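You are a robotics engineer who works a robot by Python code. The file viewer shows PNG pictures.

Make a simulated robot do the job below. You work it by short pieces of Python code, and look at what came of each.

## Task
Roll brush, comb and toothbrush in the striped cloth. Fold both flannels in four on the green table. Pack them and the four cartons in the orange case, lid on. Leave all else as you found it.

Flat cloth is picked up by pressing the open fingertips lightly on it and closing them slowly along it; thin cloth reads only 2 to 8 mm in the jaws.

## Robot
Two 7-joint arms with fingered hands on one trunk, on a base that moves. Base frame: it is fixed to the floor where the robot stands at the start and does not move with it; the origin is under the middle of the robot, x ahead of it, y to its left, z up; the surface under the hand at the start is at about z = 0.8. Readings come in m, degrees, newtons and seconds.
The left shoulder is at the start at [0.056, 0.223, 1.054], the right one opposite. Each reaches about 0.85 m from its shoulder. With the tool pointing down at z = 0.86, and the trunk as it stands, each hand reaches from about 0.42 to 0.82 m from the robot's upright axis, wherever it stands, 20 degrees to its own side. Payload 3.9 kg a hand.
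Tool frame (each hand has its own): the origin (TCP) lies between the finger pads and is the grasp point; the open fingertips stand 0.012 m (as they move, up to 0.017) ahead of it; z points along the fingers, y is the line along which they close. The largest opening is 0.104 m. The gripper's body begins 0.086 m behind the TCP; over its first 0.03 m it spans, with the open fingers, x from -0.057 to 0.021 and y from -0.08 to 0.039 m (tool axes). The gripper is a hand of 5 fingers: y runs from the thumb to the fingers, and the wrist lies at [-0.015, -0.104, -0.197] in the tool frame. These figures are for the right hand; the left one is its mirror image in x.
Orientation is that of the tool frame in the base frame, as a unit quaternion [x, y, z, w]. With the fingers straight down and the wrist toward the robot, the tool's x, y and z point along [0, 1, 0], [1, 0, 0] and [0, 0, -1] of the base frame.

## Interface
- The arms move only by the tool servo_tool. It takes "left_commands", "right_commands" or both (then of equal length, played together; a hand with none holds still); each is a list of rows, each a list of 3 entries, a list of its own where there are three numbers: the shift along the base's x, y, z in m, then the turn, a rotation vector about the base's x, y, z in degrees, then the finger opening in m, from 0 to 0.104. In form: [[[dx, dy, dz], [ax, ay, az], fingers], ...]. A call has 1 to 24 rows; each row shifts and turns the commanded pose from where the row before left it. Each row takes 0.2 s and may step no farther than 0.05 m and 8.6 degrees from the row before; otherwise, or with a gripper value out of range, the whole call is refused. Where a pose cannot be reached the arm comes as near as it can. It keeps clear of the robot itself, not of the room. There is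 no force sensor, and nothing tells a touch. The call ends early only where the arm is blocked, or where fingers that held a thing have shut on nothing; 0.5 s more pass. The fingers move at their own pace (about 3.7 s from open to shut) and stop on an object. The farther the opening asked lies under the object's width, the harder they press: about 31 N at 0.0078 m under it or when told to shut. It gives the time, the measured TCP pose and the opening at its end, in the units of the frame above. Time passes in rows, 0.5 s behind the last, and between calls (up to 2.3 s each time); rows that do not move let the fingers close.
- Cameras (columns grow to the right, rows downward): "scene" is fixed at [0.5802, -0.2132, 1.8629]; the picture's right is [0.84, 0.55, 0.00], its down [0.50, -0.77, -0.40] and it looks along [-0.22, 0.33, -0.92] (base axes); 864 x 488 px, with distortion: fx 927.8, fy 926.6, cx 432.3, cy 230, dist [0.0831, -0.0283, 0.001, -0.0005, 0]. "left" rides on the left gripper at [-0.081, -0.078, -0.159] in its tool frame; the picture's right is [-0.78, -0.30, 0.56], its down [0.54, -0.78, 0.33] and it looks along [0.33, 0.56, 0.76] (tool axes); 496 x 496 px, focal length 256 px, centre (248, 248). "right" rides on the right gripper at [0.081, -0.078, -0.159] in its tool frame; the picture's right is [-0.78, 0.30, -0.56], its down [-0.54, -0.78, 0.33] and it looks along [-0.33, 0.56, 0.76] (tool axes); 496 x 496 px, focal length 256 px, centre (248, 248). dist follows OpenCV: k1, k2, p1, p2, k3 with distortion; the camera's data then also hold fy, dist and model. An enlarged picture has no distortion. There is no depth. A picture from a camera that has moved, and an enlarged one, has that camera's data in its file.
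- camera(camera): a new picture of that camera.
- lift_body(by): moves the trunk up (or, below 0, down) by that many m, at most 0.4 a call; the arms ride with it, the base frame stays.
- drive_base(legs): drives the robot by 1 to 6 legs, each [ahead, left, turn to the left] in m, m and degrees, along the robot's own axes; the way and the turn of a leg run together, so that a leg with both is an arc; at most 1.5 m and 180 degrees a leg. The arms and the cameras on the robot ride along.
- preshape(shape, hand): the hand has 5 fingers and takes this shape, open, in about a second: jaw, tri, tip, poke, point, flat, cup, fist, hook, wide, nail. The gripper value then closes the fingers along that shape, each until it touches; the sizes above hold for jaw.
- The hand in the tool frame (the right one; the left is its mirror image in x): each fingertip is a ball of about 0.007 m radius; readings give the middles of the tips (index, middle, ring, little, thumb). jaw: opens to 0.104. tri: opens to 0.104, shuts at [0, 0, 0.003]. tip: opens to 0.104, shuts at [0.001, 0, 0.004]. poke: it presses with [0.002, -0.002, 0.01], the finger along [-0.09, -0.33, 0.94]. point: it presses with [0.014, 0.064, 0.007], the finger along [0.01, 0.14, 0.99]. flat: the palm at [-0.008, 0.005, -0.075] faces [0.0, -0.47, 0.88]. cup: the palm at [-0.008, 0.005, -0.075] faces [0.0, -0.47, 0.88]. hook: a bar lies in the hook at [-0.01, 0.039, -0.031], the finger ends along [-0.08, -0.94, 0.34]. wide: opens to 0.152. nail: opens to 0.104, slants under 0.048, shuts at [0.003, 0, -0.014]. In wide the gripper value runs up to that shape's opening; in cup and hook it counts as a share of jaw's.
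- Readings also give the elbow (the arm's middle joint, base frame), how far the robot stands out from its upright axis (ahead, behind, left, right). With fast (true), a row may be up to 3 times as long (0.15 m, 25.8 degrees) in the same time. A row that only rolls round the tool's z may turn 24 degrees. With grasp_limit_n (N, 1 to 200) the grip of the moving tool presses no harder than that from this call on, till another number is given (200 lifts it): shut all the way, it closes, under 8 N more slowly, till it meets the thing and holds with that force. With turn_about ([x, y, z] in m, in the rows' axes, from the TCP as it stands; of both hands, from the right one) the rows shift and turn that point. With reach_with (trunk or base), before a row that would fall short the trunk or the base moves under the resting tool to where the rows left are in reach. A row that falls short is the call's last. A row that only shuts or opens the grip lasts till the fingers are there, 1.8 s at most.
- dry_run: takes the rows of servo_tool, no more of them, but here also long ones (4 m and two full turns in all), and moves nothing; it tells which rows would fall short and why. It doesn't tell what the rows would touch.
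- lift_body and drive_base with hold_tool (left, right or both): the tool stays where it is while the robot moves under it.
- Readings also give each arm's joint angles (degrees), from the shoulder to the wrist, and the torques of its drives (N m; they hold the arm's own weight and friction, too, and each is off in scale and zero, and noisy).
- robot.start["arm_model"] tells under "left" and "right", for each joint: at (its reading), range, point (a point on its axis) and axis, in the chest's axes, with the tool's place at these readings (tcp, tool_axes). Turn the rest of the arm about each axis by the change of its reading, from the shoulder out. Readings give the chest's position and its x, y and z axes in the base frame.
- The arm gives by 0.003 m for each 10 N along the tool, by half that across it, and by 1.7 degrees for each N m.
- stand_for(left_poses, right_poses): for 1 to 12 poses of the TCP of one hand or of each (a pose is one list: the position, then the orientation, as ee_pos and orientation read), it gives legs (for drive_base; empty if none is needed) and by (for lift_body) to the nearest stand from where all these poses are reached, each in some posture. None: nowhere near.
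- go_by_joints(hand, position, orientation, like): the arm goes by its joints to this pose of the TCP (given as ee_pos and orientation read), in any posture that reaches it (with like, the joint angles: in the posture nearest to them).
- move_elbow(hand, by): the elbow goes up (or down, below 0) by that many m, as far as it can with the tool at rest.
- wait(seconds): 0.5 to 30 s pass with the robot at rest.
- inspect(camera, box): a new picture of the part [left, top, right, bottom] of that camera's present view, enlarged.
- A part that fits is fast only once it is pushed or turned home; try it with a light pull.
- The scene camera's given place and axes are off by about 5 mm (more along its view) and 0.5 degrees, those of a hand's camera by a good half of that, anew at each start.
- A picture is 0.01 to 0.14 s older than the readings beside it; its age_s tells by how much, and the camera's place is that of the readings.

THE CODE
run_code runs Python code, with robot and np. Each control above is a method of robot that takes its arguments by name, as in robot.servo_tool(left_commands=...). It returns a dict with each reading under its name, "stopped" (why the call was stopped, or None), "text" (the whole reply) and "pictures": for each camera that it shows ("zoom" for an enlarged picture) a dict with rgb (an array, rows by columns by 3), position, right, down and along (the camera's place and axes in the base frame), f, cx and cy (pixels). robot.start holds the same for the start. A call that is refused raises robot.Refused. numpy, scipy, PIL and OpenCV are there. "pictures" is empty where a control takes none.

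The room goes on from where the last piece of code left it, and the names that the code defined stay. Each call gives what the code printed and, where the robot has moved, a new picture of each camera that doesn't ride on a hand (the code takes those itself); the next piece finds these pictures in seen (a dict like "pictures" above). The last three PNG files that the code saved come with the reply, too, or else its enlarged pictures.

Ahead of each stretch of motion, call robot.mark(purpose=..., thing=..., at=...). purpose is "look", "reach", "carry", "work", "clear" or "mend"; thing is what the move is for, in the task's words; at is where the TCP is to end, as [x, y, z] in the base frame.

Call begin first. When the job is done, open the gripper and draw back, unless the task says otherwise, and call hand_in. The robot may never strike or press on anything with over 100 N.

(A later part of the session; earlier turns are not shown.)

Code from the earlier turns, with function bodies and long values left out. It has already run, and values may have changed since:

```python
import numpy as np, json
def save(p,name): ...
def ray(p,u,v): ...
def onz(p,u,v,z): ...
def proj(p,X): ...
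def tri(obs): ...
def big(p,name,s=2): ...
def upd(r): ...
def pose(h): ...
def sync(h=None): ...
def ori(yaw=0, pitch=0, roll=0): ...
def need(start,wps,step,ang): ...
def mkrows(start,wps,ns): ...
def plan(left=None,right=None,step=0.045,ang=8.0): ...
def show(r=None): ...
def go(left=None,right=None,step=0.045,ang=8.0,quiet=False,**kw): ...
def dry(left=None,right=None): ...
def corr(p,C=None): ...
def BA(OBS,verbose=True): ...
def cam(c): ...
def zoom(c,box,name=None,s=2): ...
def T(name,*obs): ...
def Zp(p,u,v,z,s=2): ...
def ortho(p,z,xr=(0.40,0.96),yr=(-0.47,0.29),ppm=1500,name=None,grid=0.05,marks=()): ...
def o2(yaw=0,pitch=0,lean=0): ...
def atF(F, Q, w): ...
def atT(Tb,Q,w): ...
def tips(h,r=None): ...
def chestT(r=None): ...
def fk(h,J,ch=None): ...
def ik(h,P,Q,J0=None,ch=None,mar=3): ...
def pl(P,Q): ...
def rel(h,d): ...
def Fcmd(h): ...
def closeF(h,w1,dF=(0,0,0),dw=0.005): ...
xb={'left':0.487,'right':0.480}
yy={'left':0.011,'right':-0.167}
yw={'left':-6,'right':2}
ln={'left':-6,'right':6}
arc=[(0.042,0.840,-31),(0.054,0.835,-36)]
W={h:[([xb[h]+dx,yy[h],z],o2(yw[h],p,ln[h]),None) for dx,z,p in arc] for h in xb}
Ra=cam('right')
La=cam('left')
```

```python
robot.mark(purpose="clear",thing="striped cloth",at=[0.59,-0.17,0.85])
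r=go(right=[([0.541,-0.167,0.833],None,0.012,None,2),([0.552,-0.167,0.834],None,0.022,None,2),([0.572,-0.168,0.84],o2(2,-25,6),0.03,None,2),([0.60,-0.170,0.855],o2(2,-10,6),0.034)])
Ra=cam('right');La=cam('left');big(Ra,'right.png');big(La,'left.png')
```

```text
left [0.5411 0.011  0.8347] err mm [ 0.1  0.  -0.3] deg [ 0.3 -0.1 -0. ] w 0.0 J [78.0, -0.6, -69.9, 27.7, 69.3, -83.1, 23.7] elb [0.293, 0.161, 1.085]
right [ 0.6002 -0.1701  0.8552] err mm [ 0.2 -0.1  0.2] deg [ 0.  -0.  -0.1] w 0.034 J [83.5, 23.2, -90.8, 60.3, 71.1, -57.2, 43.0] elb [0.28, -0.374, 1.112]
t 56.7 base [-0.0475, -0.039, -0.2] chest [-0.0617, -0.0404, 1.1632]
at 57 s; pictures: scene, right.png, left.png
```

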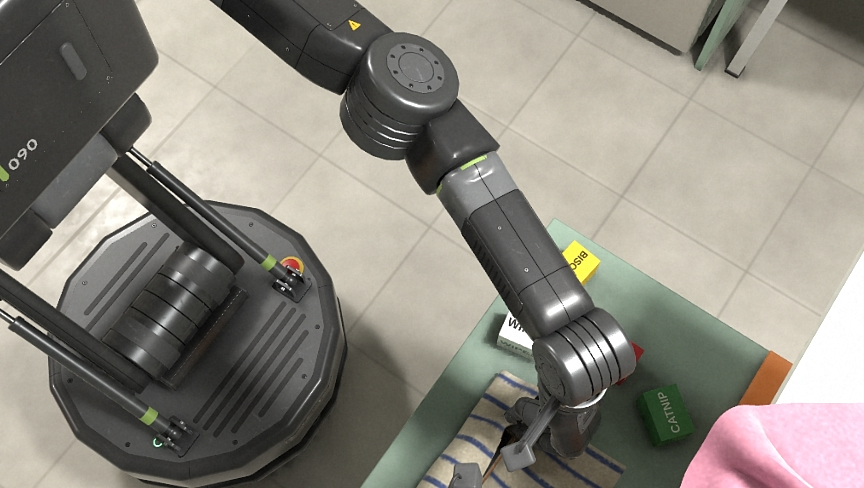

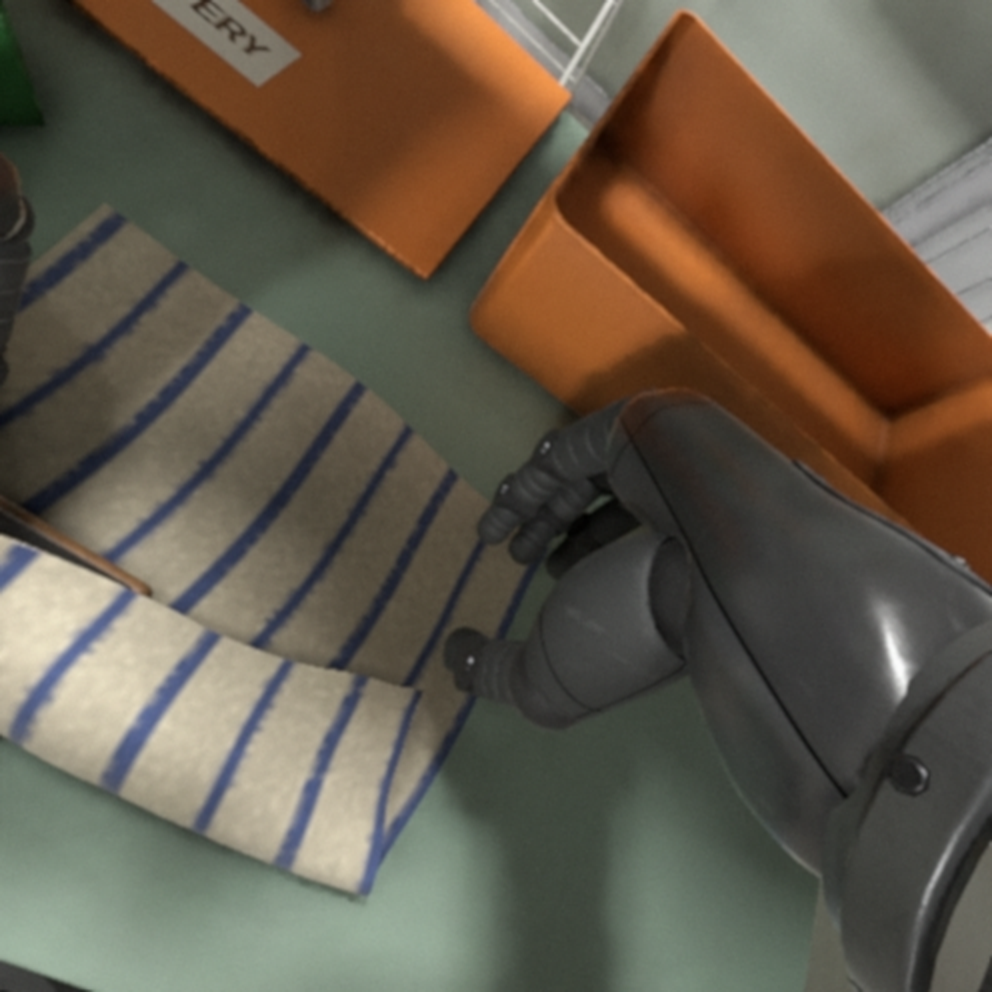

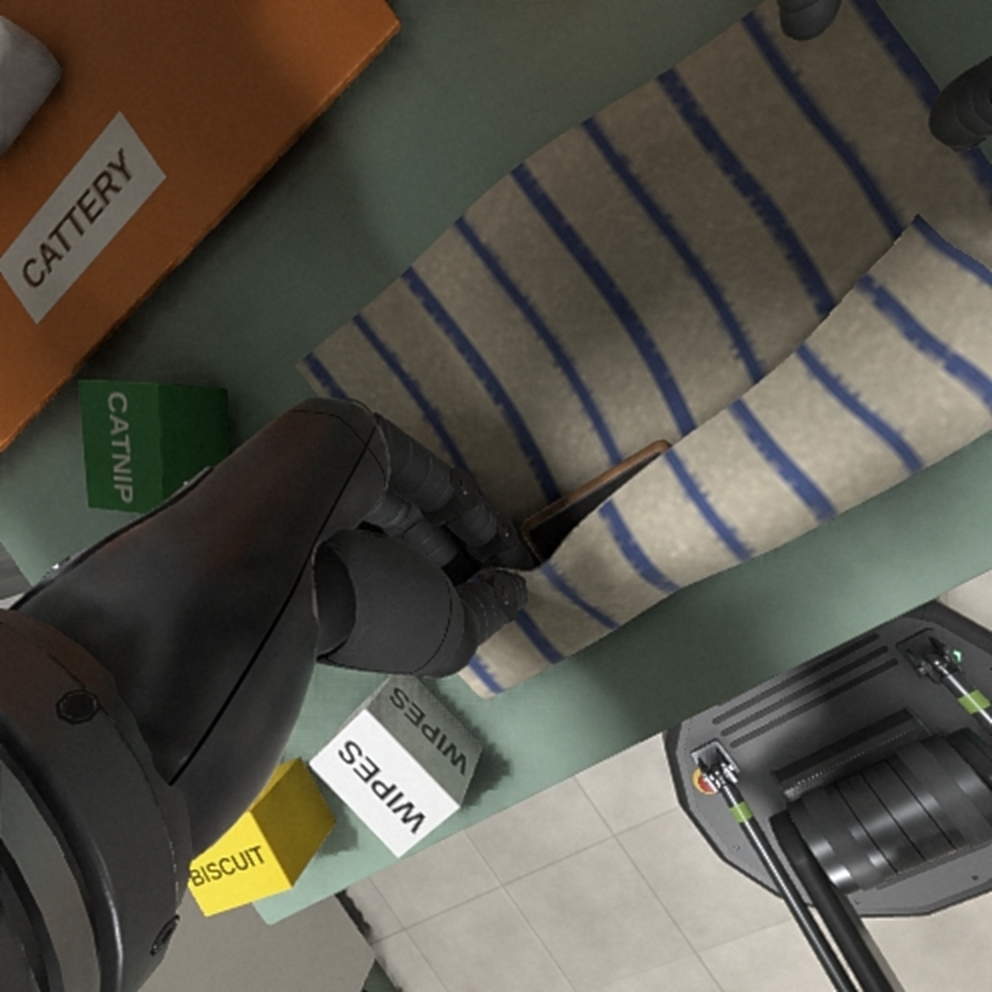

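```python
wl=[([0.547,0.011,0.833],o2(-6,-34,-6),0.012,None,2),([0.558,0.011,0.835],o2(-6,-31,-6),0.022,None,2),([0.578,0.010,0.842],o2(-6,-21,-6),0.03,None,2),([0.605,0.007,0.855],o2(-6,-7,-6),0.034)]
r=dry(left=wl+[([0.653,0.005,0.81],o2(-6,0,-5),0.034)])
robot.mark(purpose="clear",thing="striped cloth",at=[0.605,0.007,0.855])
r=go(left=wl)
Rb=cam('right');Lb=cam('left');big(Rb,'right.png');big(Lb,'left.png')
ortho(Rb,0.801,(0.44,0.76),(-0.24,0.10),2500,'o1.png',0.02);
```

```text
every row is in reach
left fingertips at the last pose, as now bent (base frame): [[0.659, -0.003, 0.807], [0.656, 0.015, 0.806], [0.656, 0.032, 0.809], [0.659, 0.048, 0.819], [0.652, 0.003, 0.81]]
left [0.605  0.0074 0.8555] err mm [0.  0.4 0.5] deg [ 0.3  0.1 -0.1] w 0.0325 J [75.6, 12.5, -74.3, 55.9, 55.1, -63.0, 40.7] elb [0.286, 0.235, 1.07]
right [ 0.5999 -0.17    0.8555] err mm [-0.1  0.   0.5] deg [ 0.  -0.  -0.1] w 0.034 J [83.6, 23.2, -90.8, 60.4, 71.1, -57.4, 43.0] elb [0.2801, -0.374, 1.111]
t 58.7 base [-0.0475, -0.039, -0.2] chest [-0.0617, -0.0402, 1.1621]
at 59 s; pictures: scene, right.png, left.png, o1.png
```

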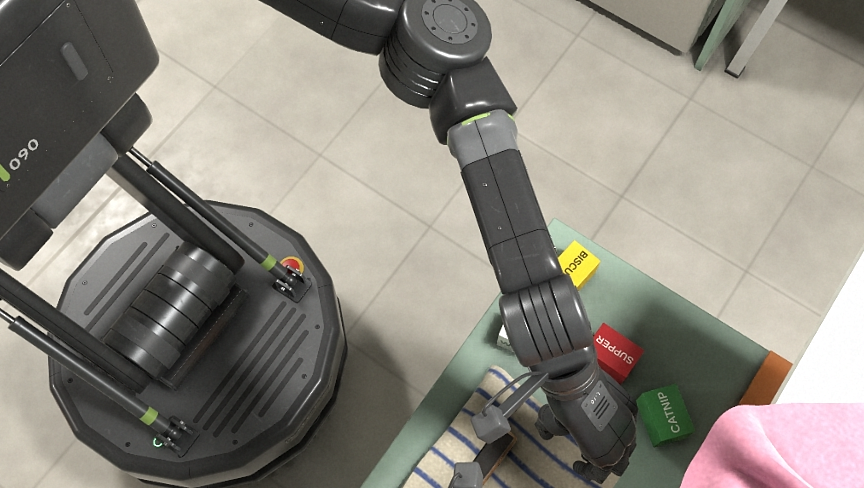

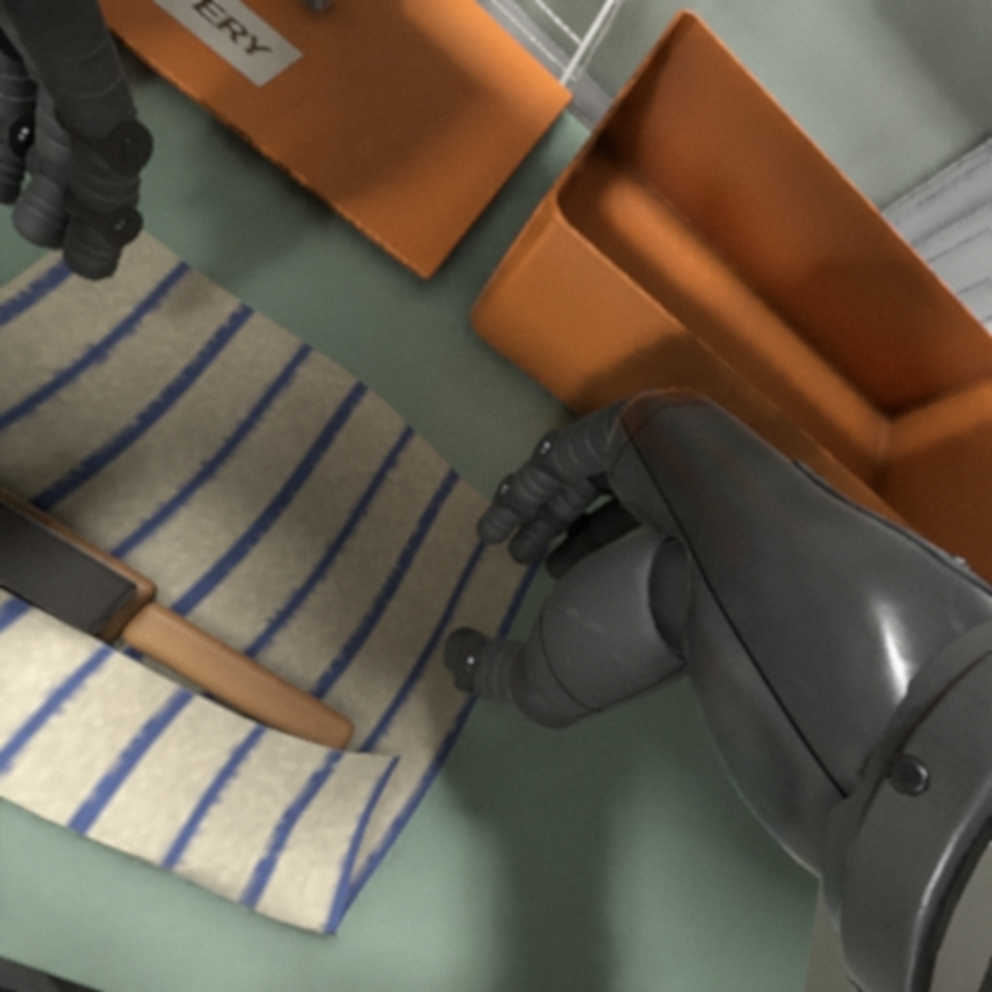

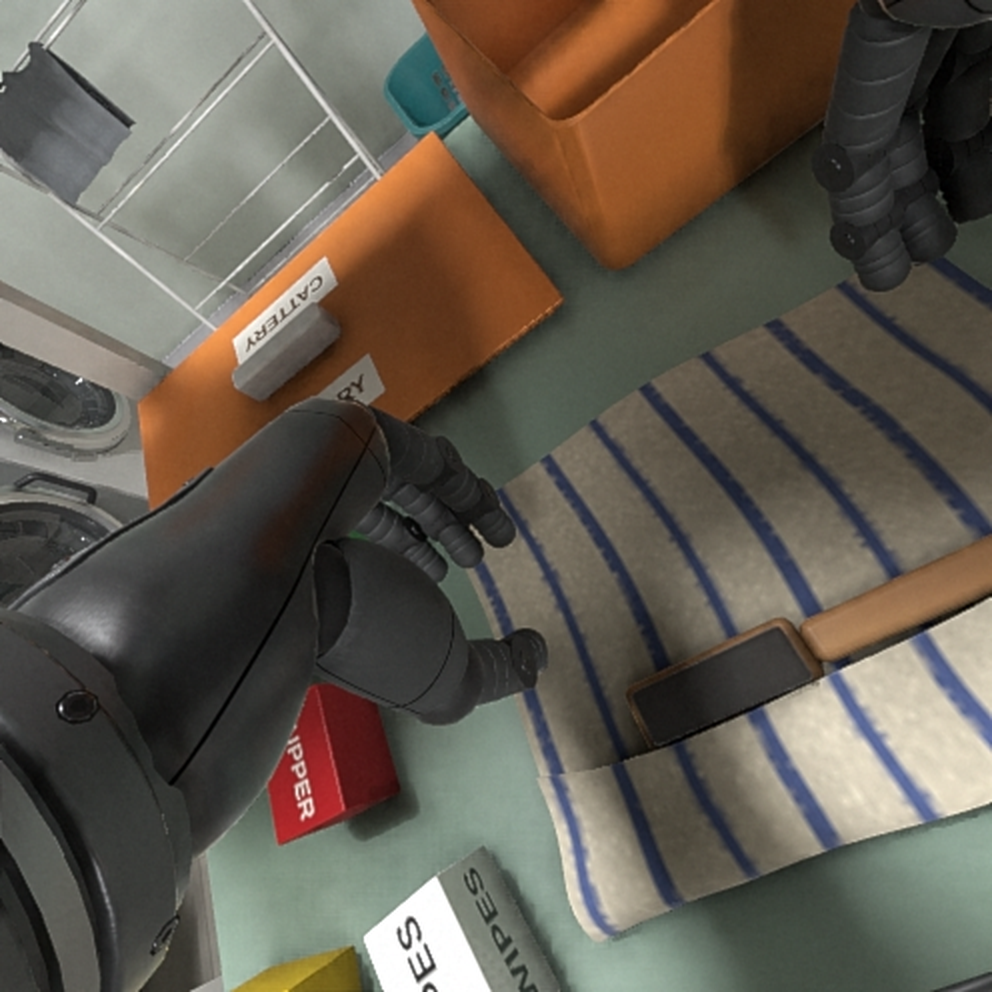

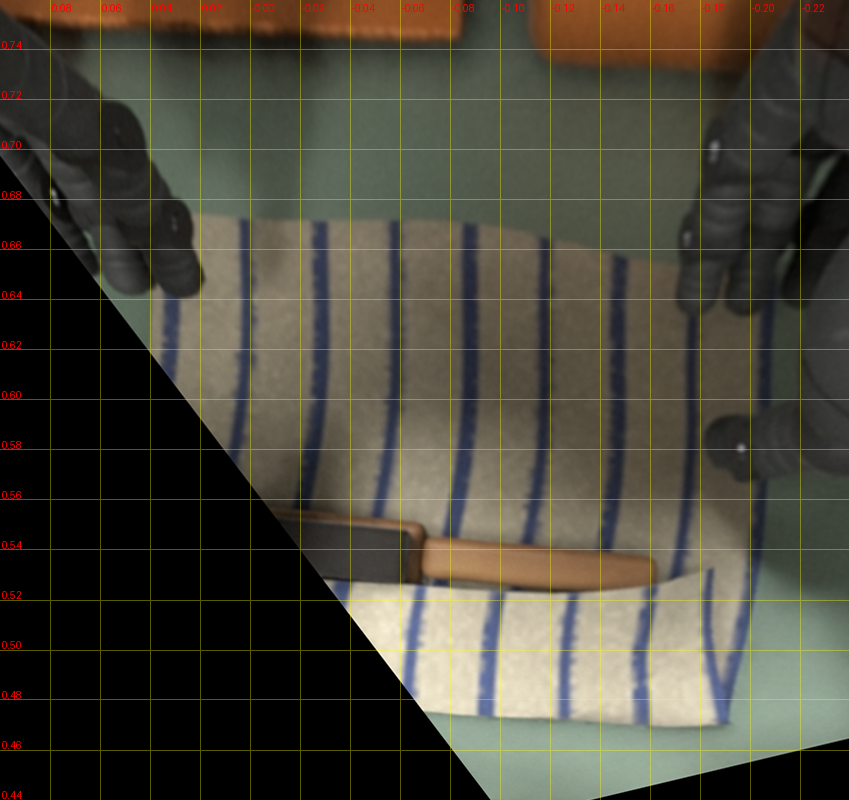

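```python
Za=zoom('left',[250,290,460,496],'z1.png');Zb=zoom('right',[0,250,240,490],'z2.png');Zc=zoom('scene',[390,340,640,488],'z3.png')
T('edge s4',(Lb,833,673,2),(Rb,106,651,2))
T('edge s5',(Lb,921,634,2),(Rb,191,692,2))
T('edge s3',(Lb,754,711,2),(Rb,20,603,2))
T('brush head corner',(Lb,792,619,2),(Rb,156,587,2))
T('far edge s4',(Lb,646,384,2),(Rb,359,383,2))
```

```text
edge s4 [ 0.5267 -0.0706  0.8154] [[1.3, 1.2], [0.8, -1.5]]
edge s5 [ 0.5248 -0.1008  0.8115] [[0.4, 0.3], [0.2, -0.4]]
edge s3 [ 0.5287 -0.0413  0.8154] [[0.7, 0.7], [0.6, -0.9]]
brush head corner [ 0.5492 -0.0712  0.8148] [[-0.9, -0.9], [-0.6, 1.1]]
far edge s4 [ 0.6631 -0.0873  0.8142] [[0.1, 0.1], [0.1, -0.2]]
at 59 s; pictures: z1.png, z2.png, z3.png
```

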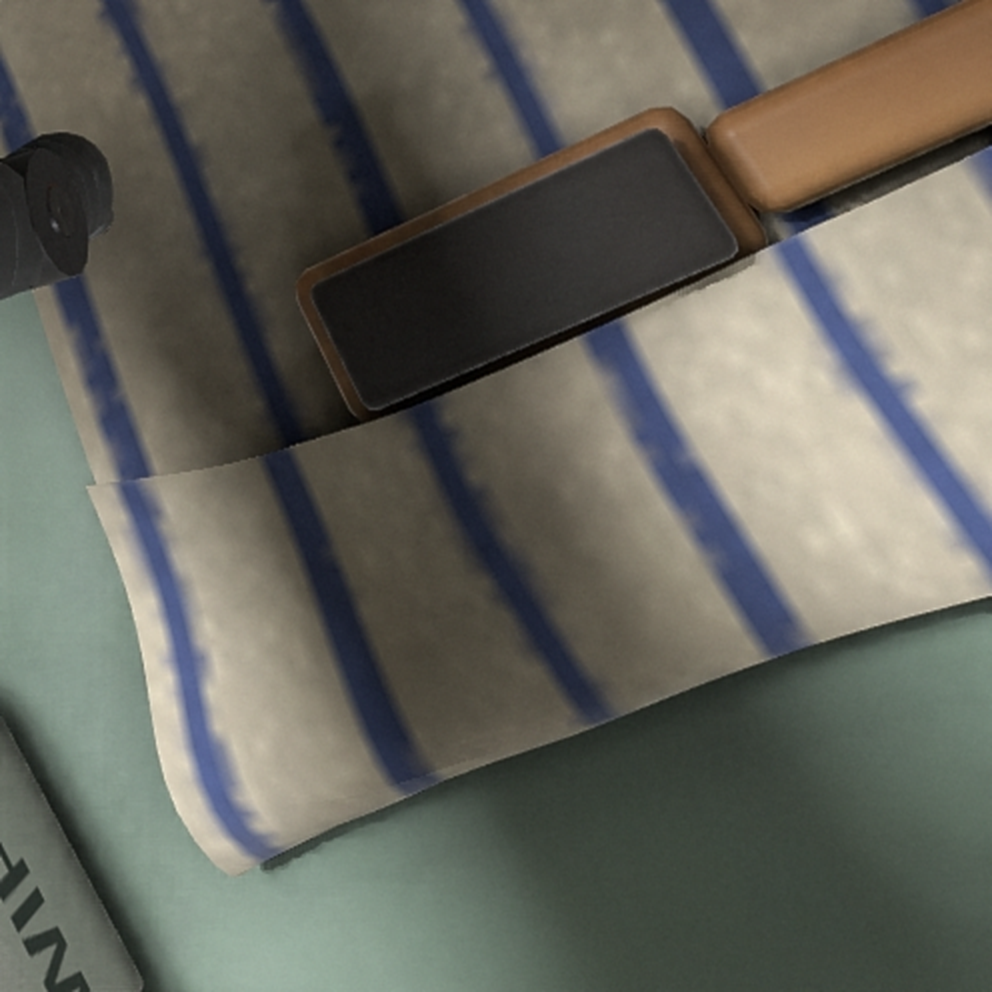

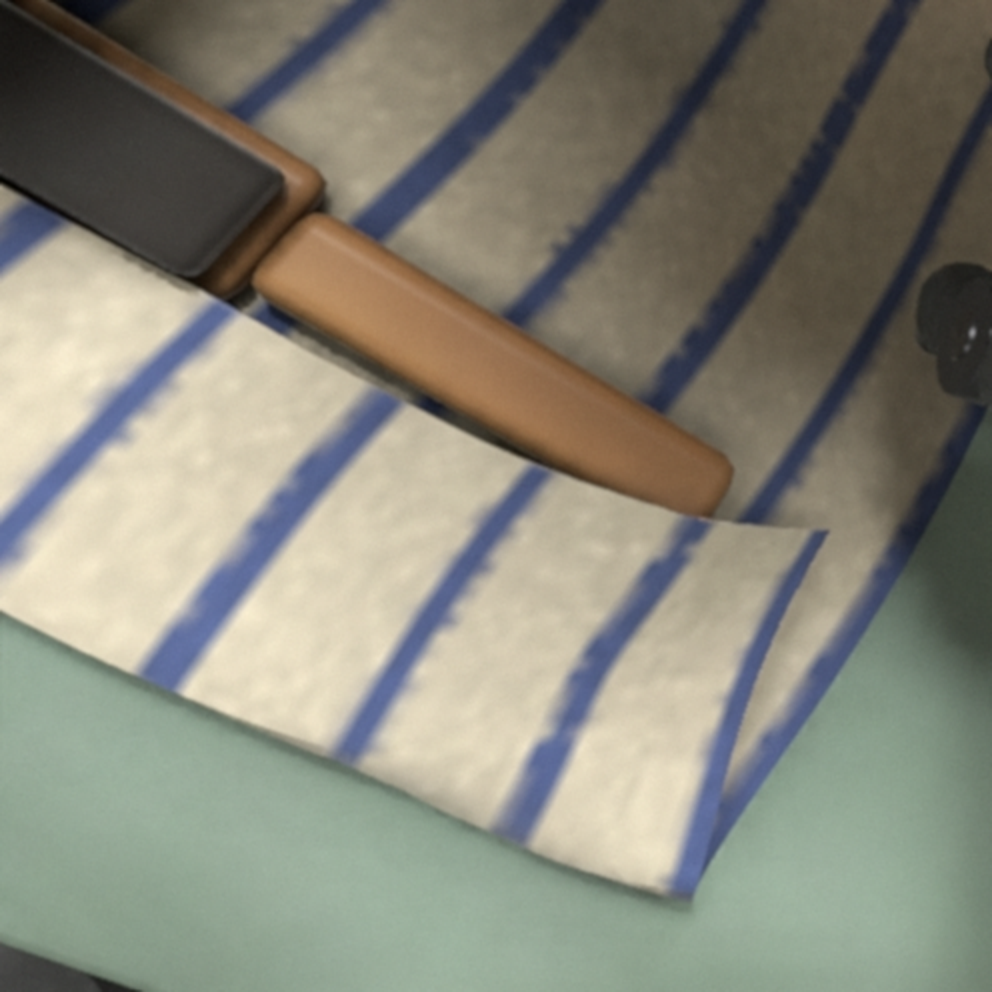

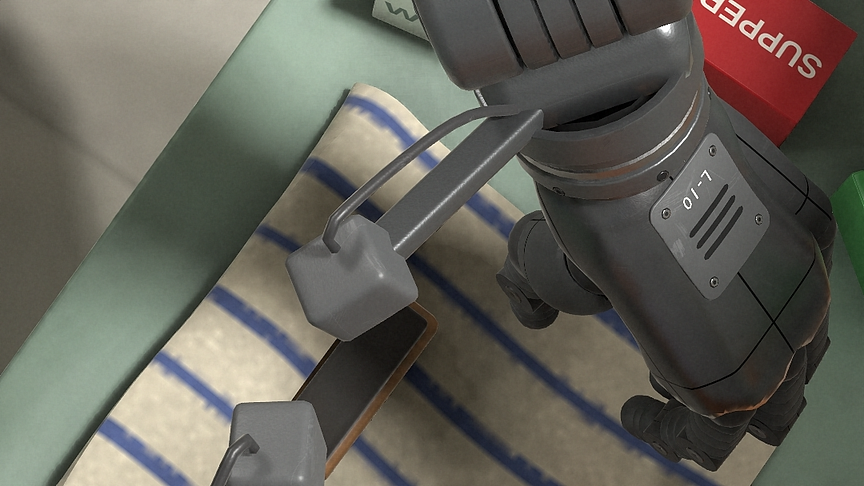

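```python
QL=o2(-4,-28,-4);QR=o2(1,-28,4)
FL=np.array([0.552,0.022,0.8095]);FR=np.array([0.550,-0.1795,0.8095])
robot.mark(purpose="mend",thing="striped cloth",at=list(atF(FR,QR,0.03)))
wl=[(atF(FL+[0.012,0,0.018],QL,0.03),QL,0.03),(atF(FL,QL,0.03),QL,0.03,0.012)]
wr=[(atF(FR+[0.012,0,0.018],QR,0.03),QR,0.03),(atF(FR,QR,0.03),QR,0.03,0.012)]
r=go(left=wl,right=wr)
print(tips('left'));print(tips('right'))
Rb=cam('right');Lb=cam('left');big(Rb,'right.png');big(Lb,'left.png')
```

```text
left [0.5336 0.0237 0.824 ] err mm [-0.9  0.2  0.6] deg [ 0.1 -0.   0.2] w 0.0319 J [74.1, 11.1, -73.0, 52.4, 64.7, -79.5, 37.4] elb [0.285, 0.227, 1.062]
right [ 0.5319 -0.181   0.8243] err mm [-0.6 -0.9  0.9] deg [0.2 0.1 0. ] w 0.0291 J [82.3, 22.9, -91.9, 59.0, 81.9, -70.5, 38.6] elb [0.279, -0.372, 1.103]
t 60.2 base [-0.0475, -0.039, -0.2] chest [-0.0617, -0.0403, 1.1617]
[[0.5509 0.0161 0.8107]
 [0.5512 0.0336 0.809 ]
 [0.5532 0.0505 0.8118]
 [0.5613 0.0657 0.8213]
 [0.5125 0.025  0.8331]]
[[ 0.5495 -0.1742  0.8103]
 [ 0.5494 -0.1915  0.8096]
 [ 0.5516 -0.2081  0.8118]
 [ 0.5585 -0.2235  0.8204]
 [ 0.5101 -0.1808  0.8322]]
at 60 s; pictures: scene, right.png, left.png
```

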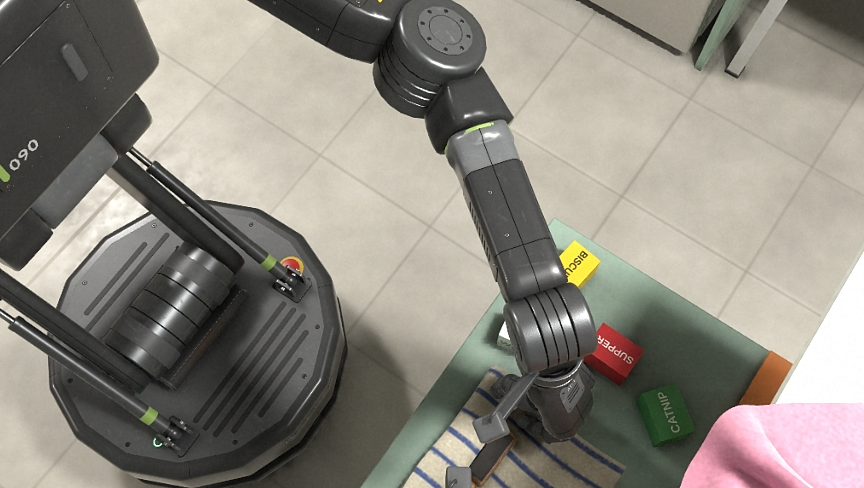

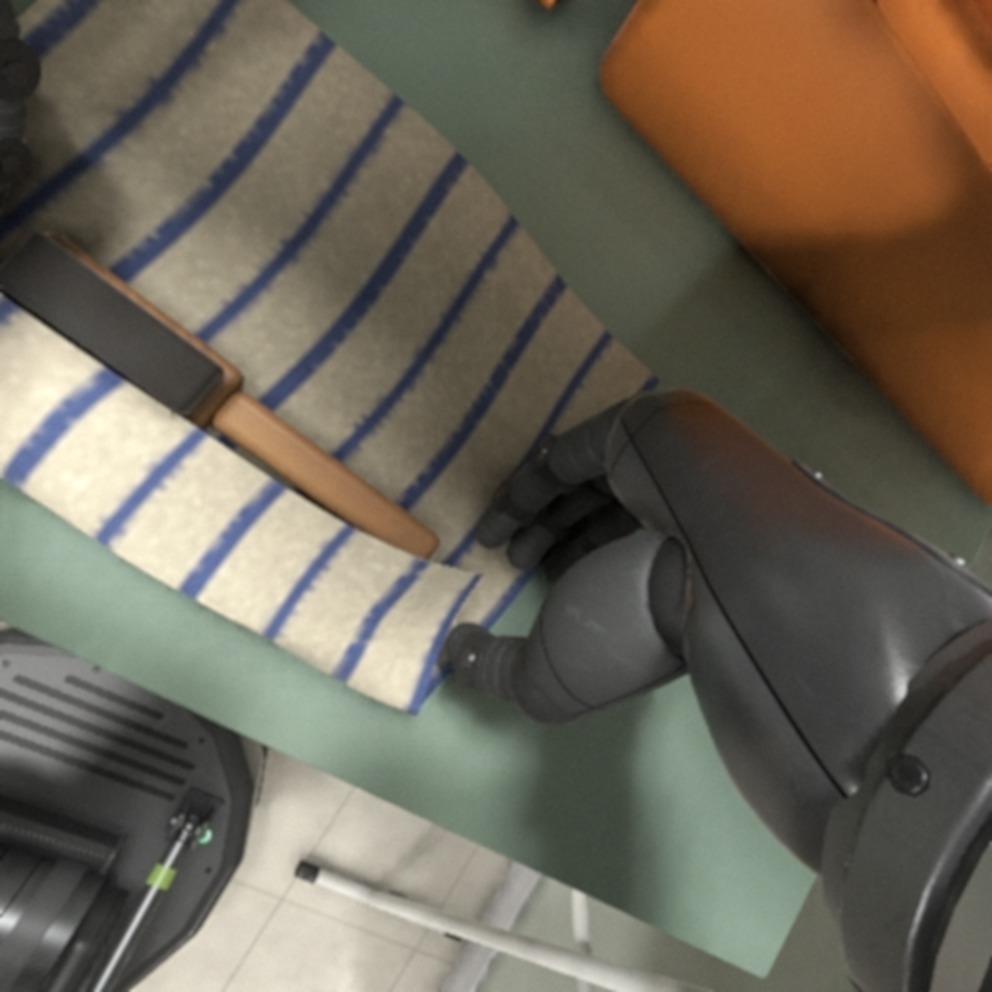

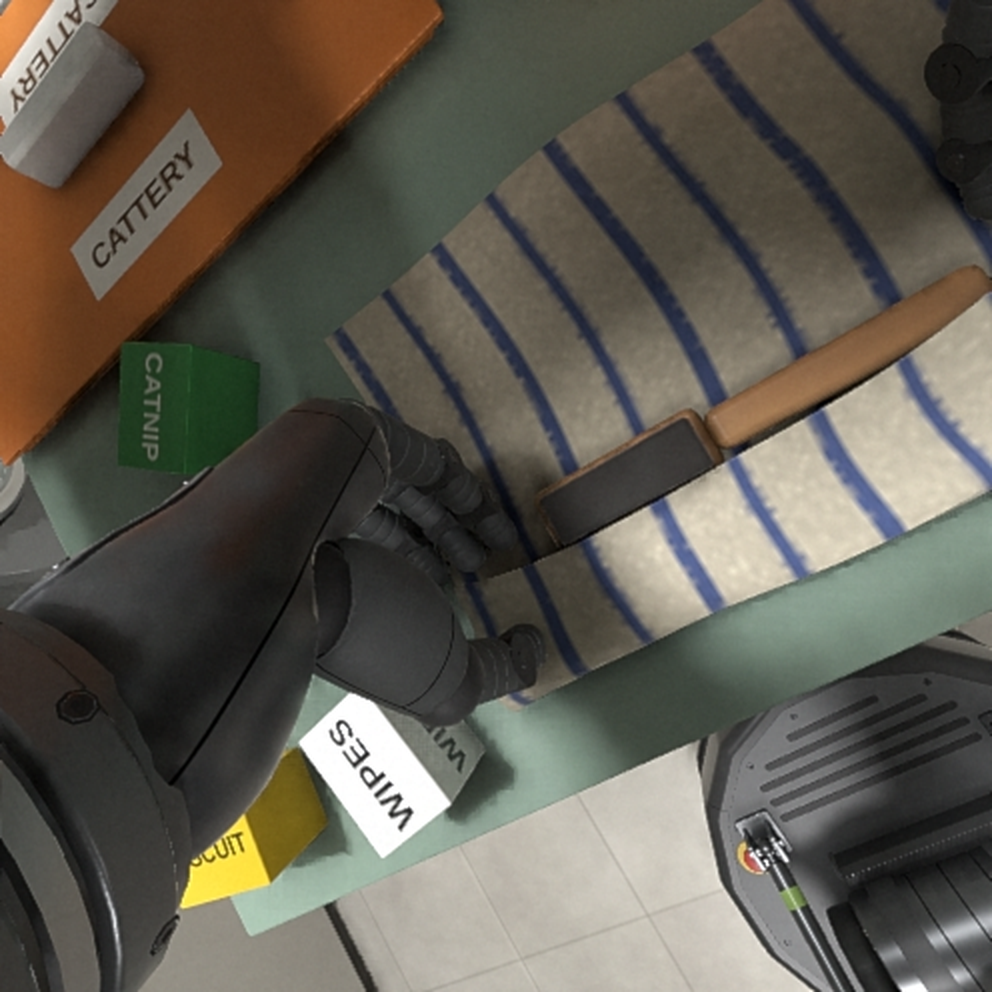

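```python
Zd=zoom('left',[220,190,400,370],'z1.png');Ze=zoom('right',[100,180,290,370],'z2.png')
for z in (Za,Zd,Zb,Ze): print(z['position'])
```

```text
[ 0.5413 -0.0513  1.031 ]
[ 0.5367 -0.0472  1.0061]
[ 0.5507 -0.1077  1.0329]
[ 0.5396 -0.1117  1.006 ]
at 60 s; pictures: z1.png, z2.png
```

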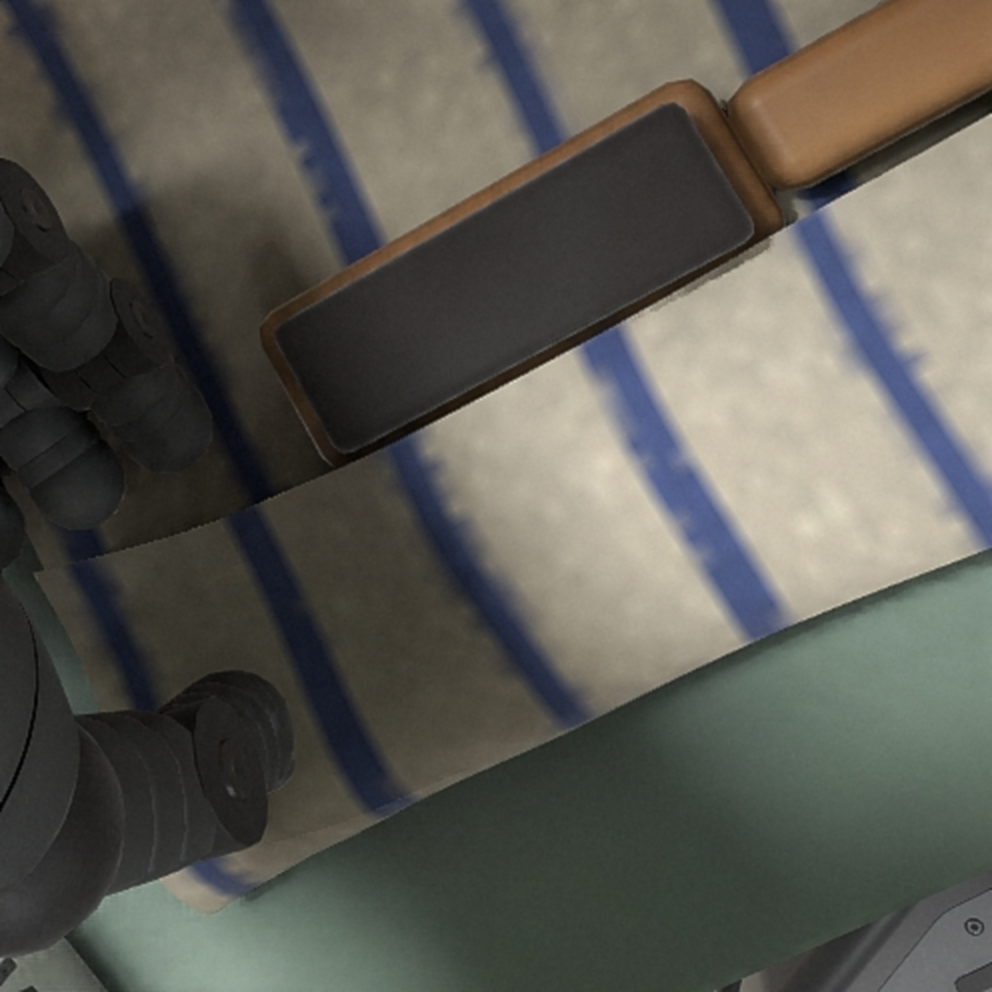

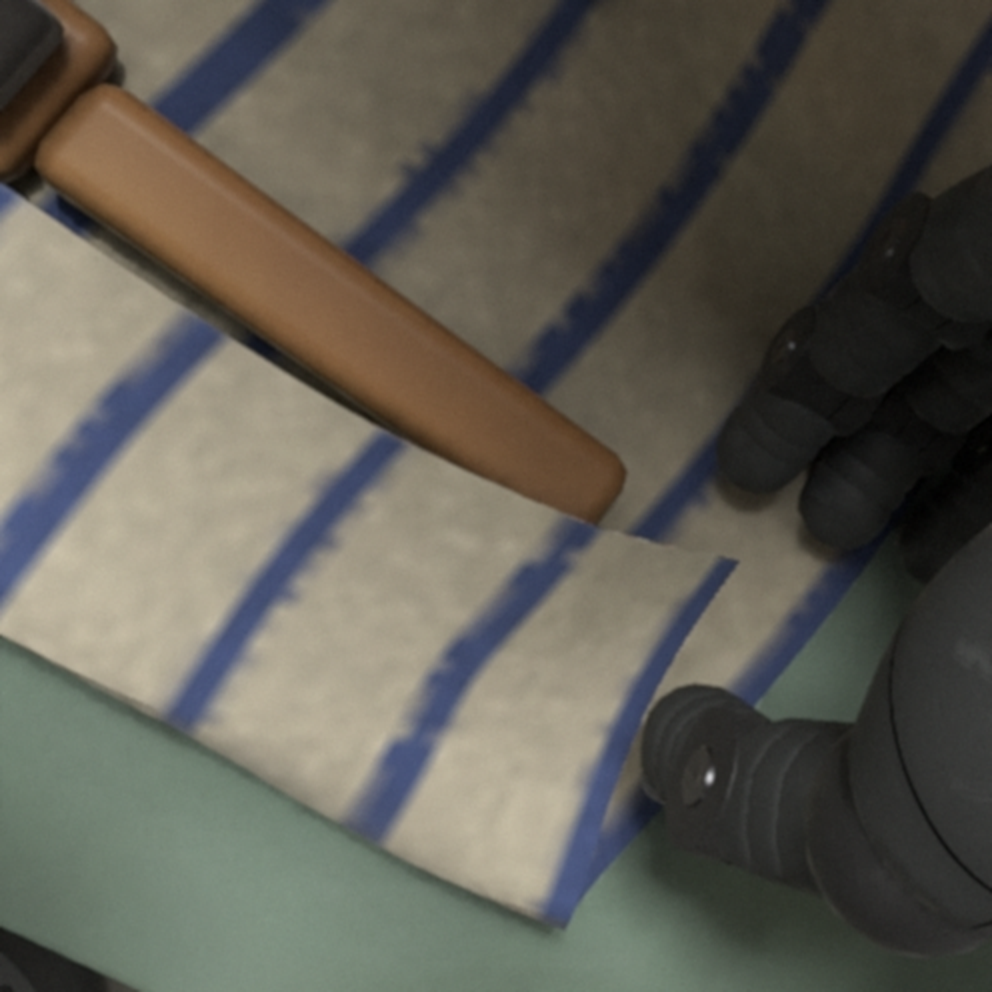

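```python
T('R corner',(Zb,827,531,2),(Ze,738,560,2))
T('R s7',(Zb,692,519,2),(Ze,579,523,2))
T('R handle end (0.812)',(Zb,735,472,2),(Ze,627,474,2))
T('L corner',(Za,87,486,2),(Zd,34,574,2))
T('L s1',(Za,281,452,2),(Zd,243,509,2))
T('L bristle (0.822)',(Za,313,285,2),(Zd,275,329,2))
T('s6',(Lb,908,360,2),(Rb,350,528,2));T('s5',(Lb,820,410,2),(Rb,277,484,2));T('s3',(Lb,660,500,2),(Rb,112,374,2));T('s2',(Lb,588,541,2),(Rb,10,302,2))
T('bristle corner (0.822)',(Lb,686,420,2),(Rb,224,375,2))
T('far s4',(Lb,549,142,2),(Rb,461,155,2))
```

```text
R corner [ 0.5348 -0.1773  0.8245] [[-0.4, -0.6], [0.6, 0.7]]
R s7 [ 0.5291 -0.1515  0.8375] [[0.2, 0.1], [-0.2, -0.2]]
R handle end (0.812) [ 0.5373 -0.1563  0.8273] [[-0.6, -0.5], [0.8, 0.6]]
L corner [0.5459 0.0496 0.8062] [[-0.0, 0.1], [0.1, -0.1]]
L s1 [0.5366 0.0047 0.8405] [[0.0, -0.2], [0.0, 0.1]]
L bristle (0.822) [ 0.5538 -0.0085  0.8256] [[-0.7, 0.8], [0.9, -1.1]]
s6 [ 0.5242 -0.128   0.8141] [[-0.5, -0.6], [-0.3, 0.6]]
s5 [ 0.5256 -0.0993  0.8174] [[0.1, 0.1], [0.1, -0.1]]
s3 [ 0.5296 -0.0422  0.8189] [[0.1, 0.0], [0.0, -0.1]]
s2 [ 0.5323 -0.0137  0.8236] [[-0.5, -0.7], [-0.7, 0.8]]
bristle corner (0.822) [ 0.5479 -0.0656  0.8113] [[0.1, 0.1], [0.1, -0.2]]
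far s4 [ 0.6691 -0.0876  0.8042] [[-0.4, -0.7], [-0.4, 0.7]]
at 60 s; pictures: none, as the robot has not moved
```

```python
FL=np.array([0.552,0.017,0.809]);FR=np.array([0.549,-0.1735,0.8088])
wl=[(atF(FL,QL,0.03),QL,0.03),(atF(FL+[-0.024,0,0],QL,0.03),QL,0.03,0.008)]
wr=[(atF(FR,QR,0.03),QR,0.03),(atF(FR+[-0.026,0,0],QR,0.03),QR,0.03,0.008)]
r=go(left=wl,right=wr)
print(tips('left'));print(tips('right'))
Zd=zoom('left',[220,190,400,370],'z1.png');Ze=zoom('right',[100,180,290,370],'z2.png')
```

```text
left [0.5101 0.0191 0.8232] err mm [-0.4  0.6  0.3] deg [ 0.1 -0.   0.2] w 0.0319 J [73.0, 14.4, -74.7, 61.3, 64.7, -80.3, 43.1] elb [0.28, 0.246, 1.0579]
right [ 0.5051 -0.174   0.8234] err mm [-0.4  0.1  0.7] deg [ 0.1 -0.   0.1] w 0.0291 J [81.8, 26.3, -92.4, 68.5, 79.5, -70.6, 45.0] elb [0.271, -0.39, 1.104]
t 61.9 base [-0.0475, -0.039, -0.2] chest [-0.0621, -0.0402, 1.1634]
[[0.5274 0.0115 0.8099]
 [0.5277 0.029  0.8082]
 [0.5297 0.0459 0.811 ]
 [0.5378 0.0611 0.8205]
 [0.489  0.0204 0.8323]]
[[ 0.5227 -0.1673  0.8094]
 [ 0.5227 -0.1845  0.8088]
 [ 0.5248 -0.2012  0.811 ]
 [ 0.5317 -0.2165  0.8196]
 [ 0.4833 -0.1738  0.8313]]
at 62 s; pictures: scene, z1.png, z2.png
```

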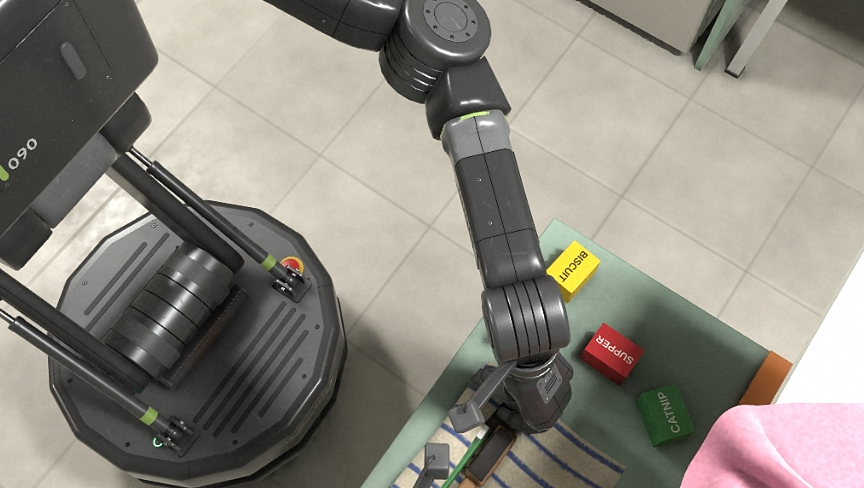

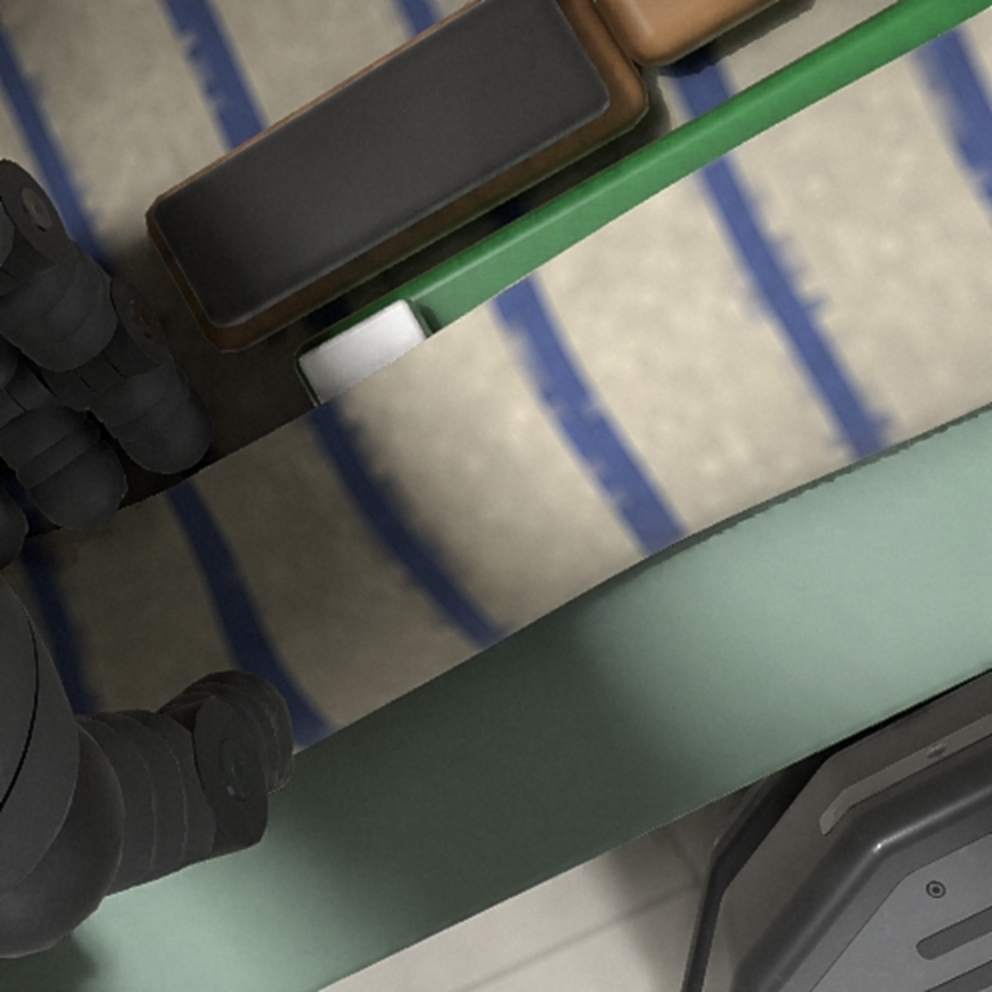

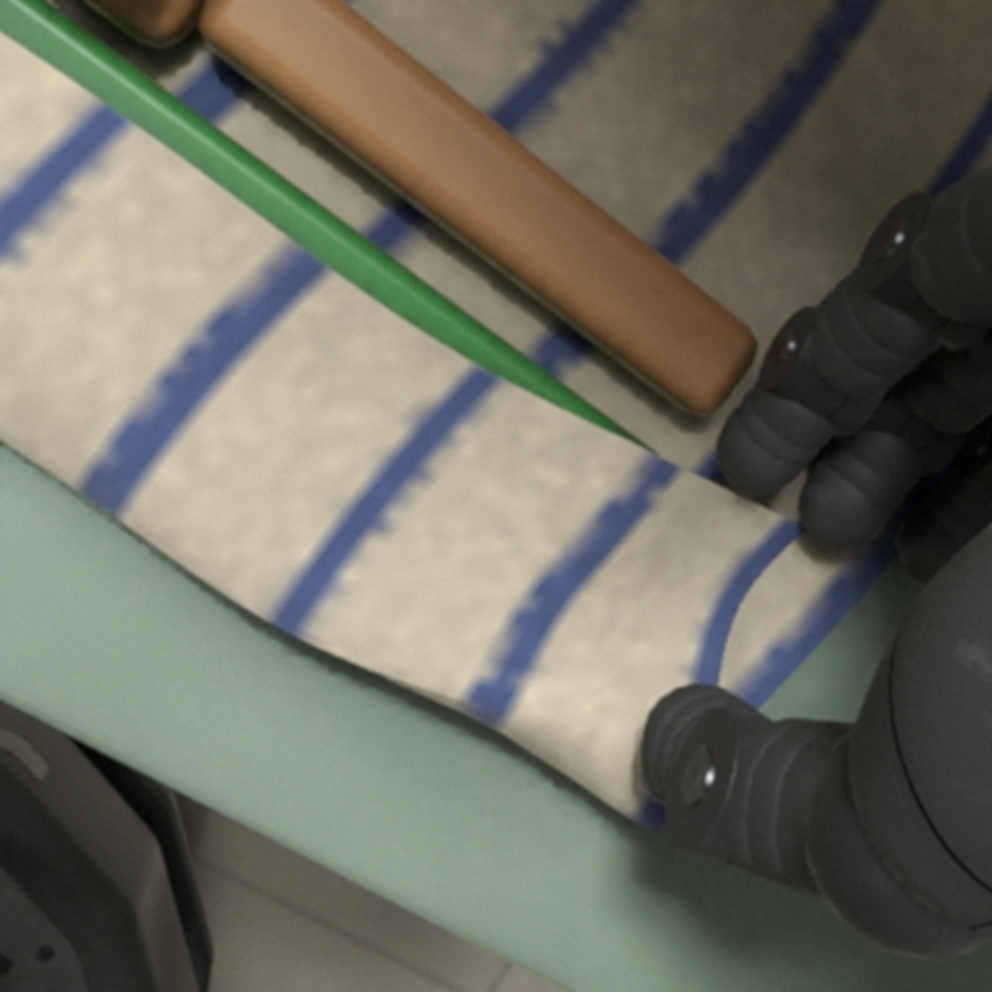

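```python
QL=o2(-6,40,-6);QR=o2(2,40,6)
def wpF(F,Q,w,*a): return (atF(F,Q,w),Q,w,*a)
robot.mark(purpose="mend",thing="striped cloth",at=list(atF([0.445,-0.166,0.816],QR,0.05)))
wl=[wpF([0.495,0.018,0.811],o2(-4,-20,-4),0.03,0.012),wpF([0.465,0.015,0.813],o2(-5,0,-5),0.034,0.012),wpF([0.448,0.011,0.817],o2(-6,22,-6),0.045),wpF([0.450,0.011,0.816],QL,0.055)]
wr=[wpF([0.49,-0.1735,0.811],o2(1,-20,4),0.03,0.012),wpF([0.46,-0.170,0.813],o2(2,0,5),0.034,0.012),wpF([0.441,-0.166,0.817],o2(2,22,6),0.045),wpF([0.443,-0.166,0.816],QR,0.055)]
r=go(left=wl,right=wr)
print(tips('left'));print(tips('right'))
Rb=cam('right');Lb=cam('left');big(Rb,'right.png');big(Lb,'left.png');Zc=zoom('scene',[330,330,640,488],'z3.png')
```

```text
left [0.4205 0.0149 0.7977] err mm [-0.7  0.5  0.8] deg [-0.1  0.2  0.1] w 0.0536 J [43.5, 35.9, -89.6, 111.4, -38.5, -67.7, 101.3] elb [0.156, 0.359, 0.951]
right [ 0.4144 -0.1663  0.7978] err mm [0.4 1.1 0.9] deg [ 0.2  0.  -0.2] w 0.0532 J [53.9, 45.1, -103.5, 115.6, -38.2, -72.8, 113.6] elb [0.162, -0.481, 1.004]
t 65.5 base [-0.0475, -0.039, -0.2] chest [-0.0643, -0.0401, 1.1624]
[[0.4482 0.0051 0.8161]
 [0.4506 0.0219 0.8159]
 [0.4516 0.0399 0.8178]
 [0.4478 0.0565 0.8273]
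 [0.3947 0.0176 0.7743]]
[[ 0.4434 -0.1593  0.8175]
 [ 0.4442 -0.1759  0.8162]
 [ 0.4437 -0.1931  0.8174]
 [ 0.4386 -0.2082  0.8268]
 [ 0.3898 -0.1674  0.7731]]
at 65 s; pictures: scene, right.png, left.png, z3.png
```

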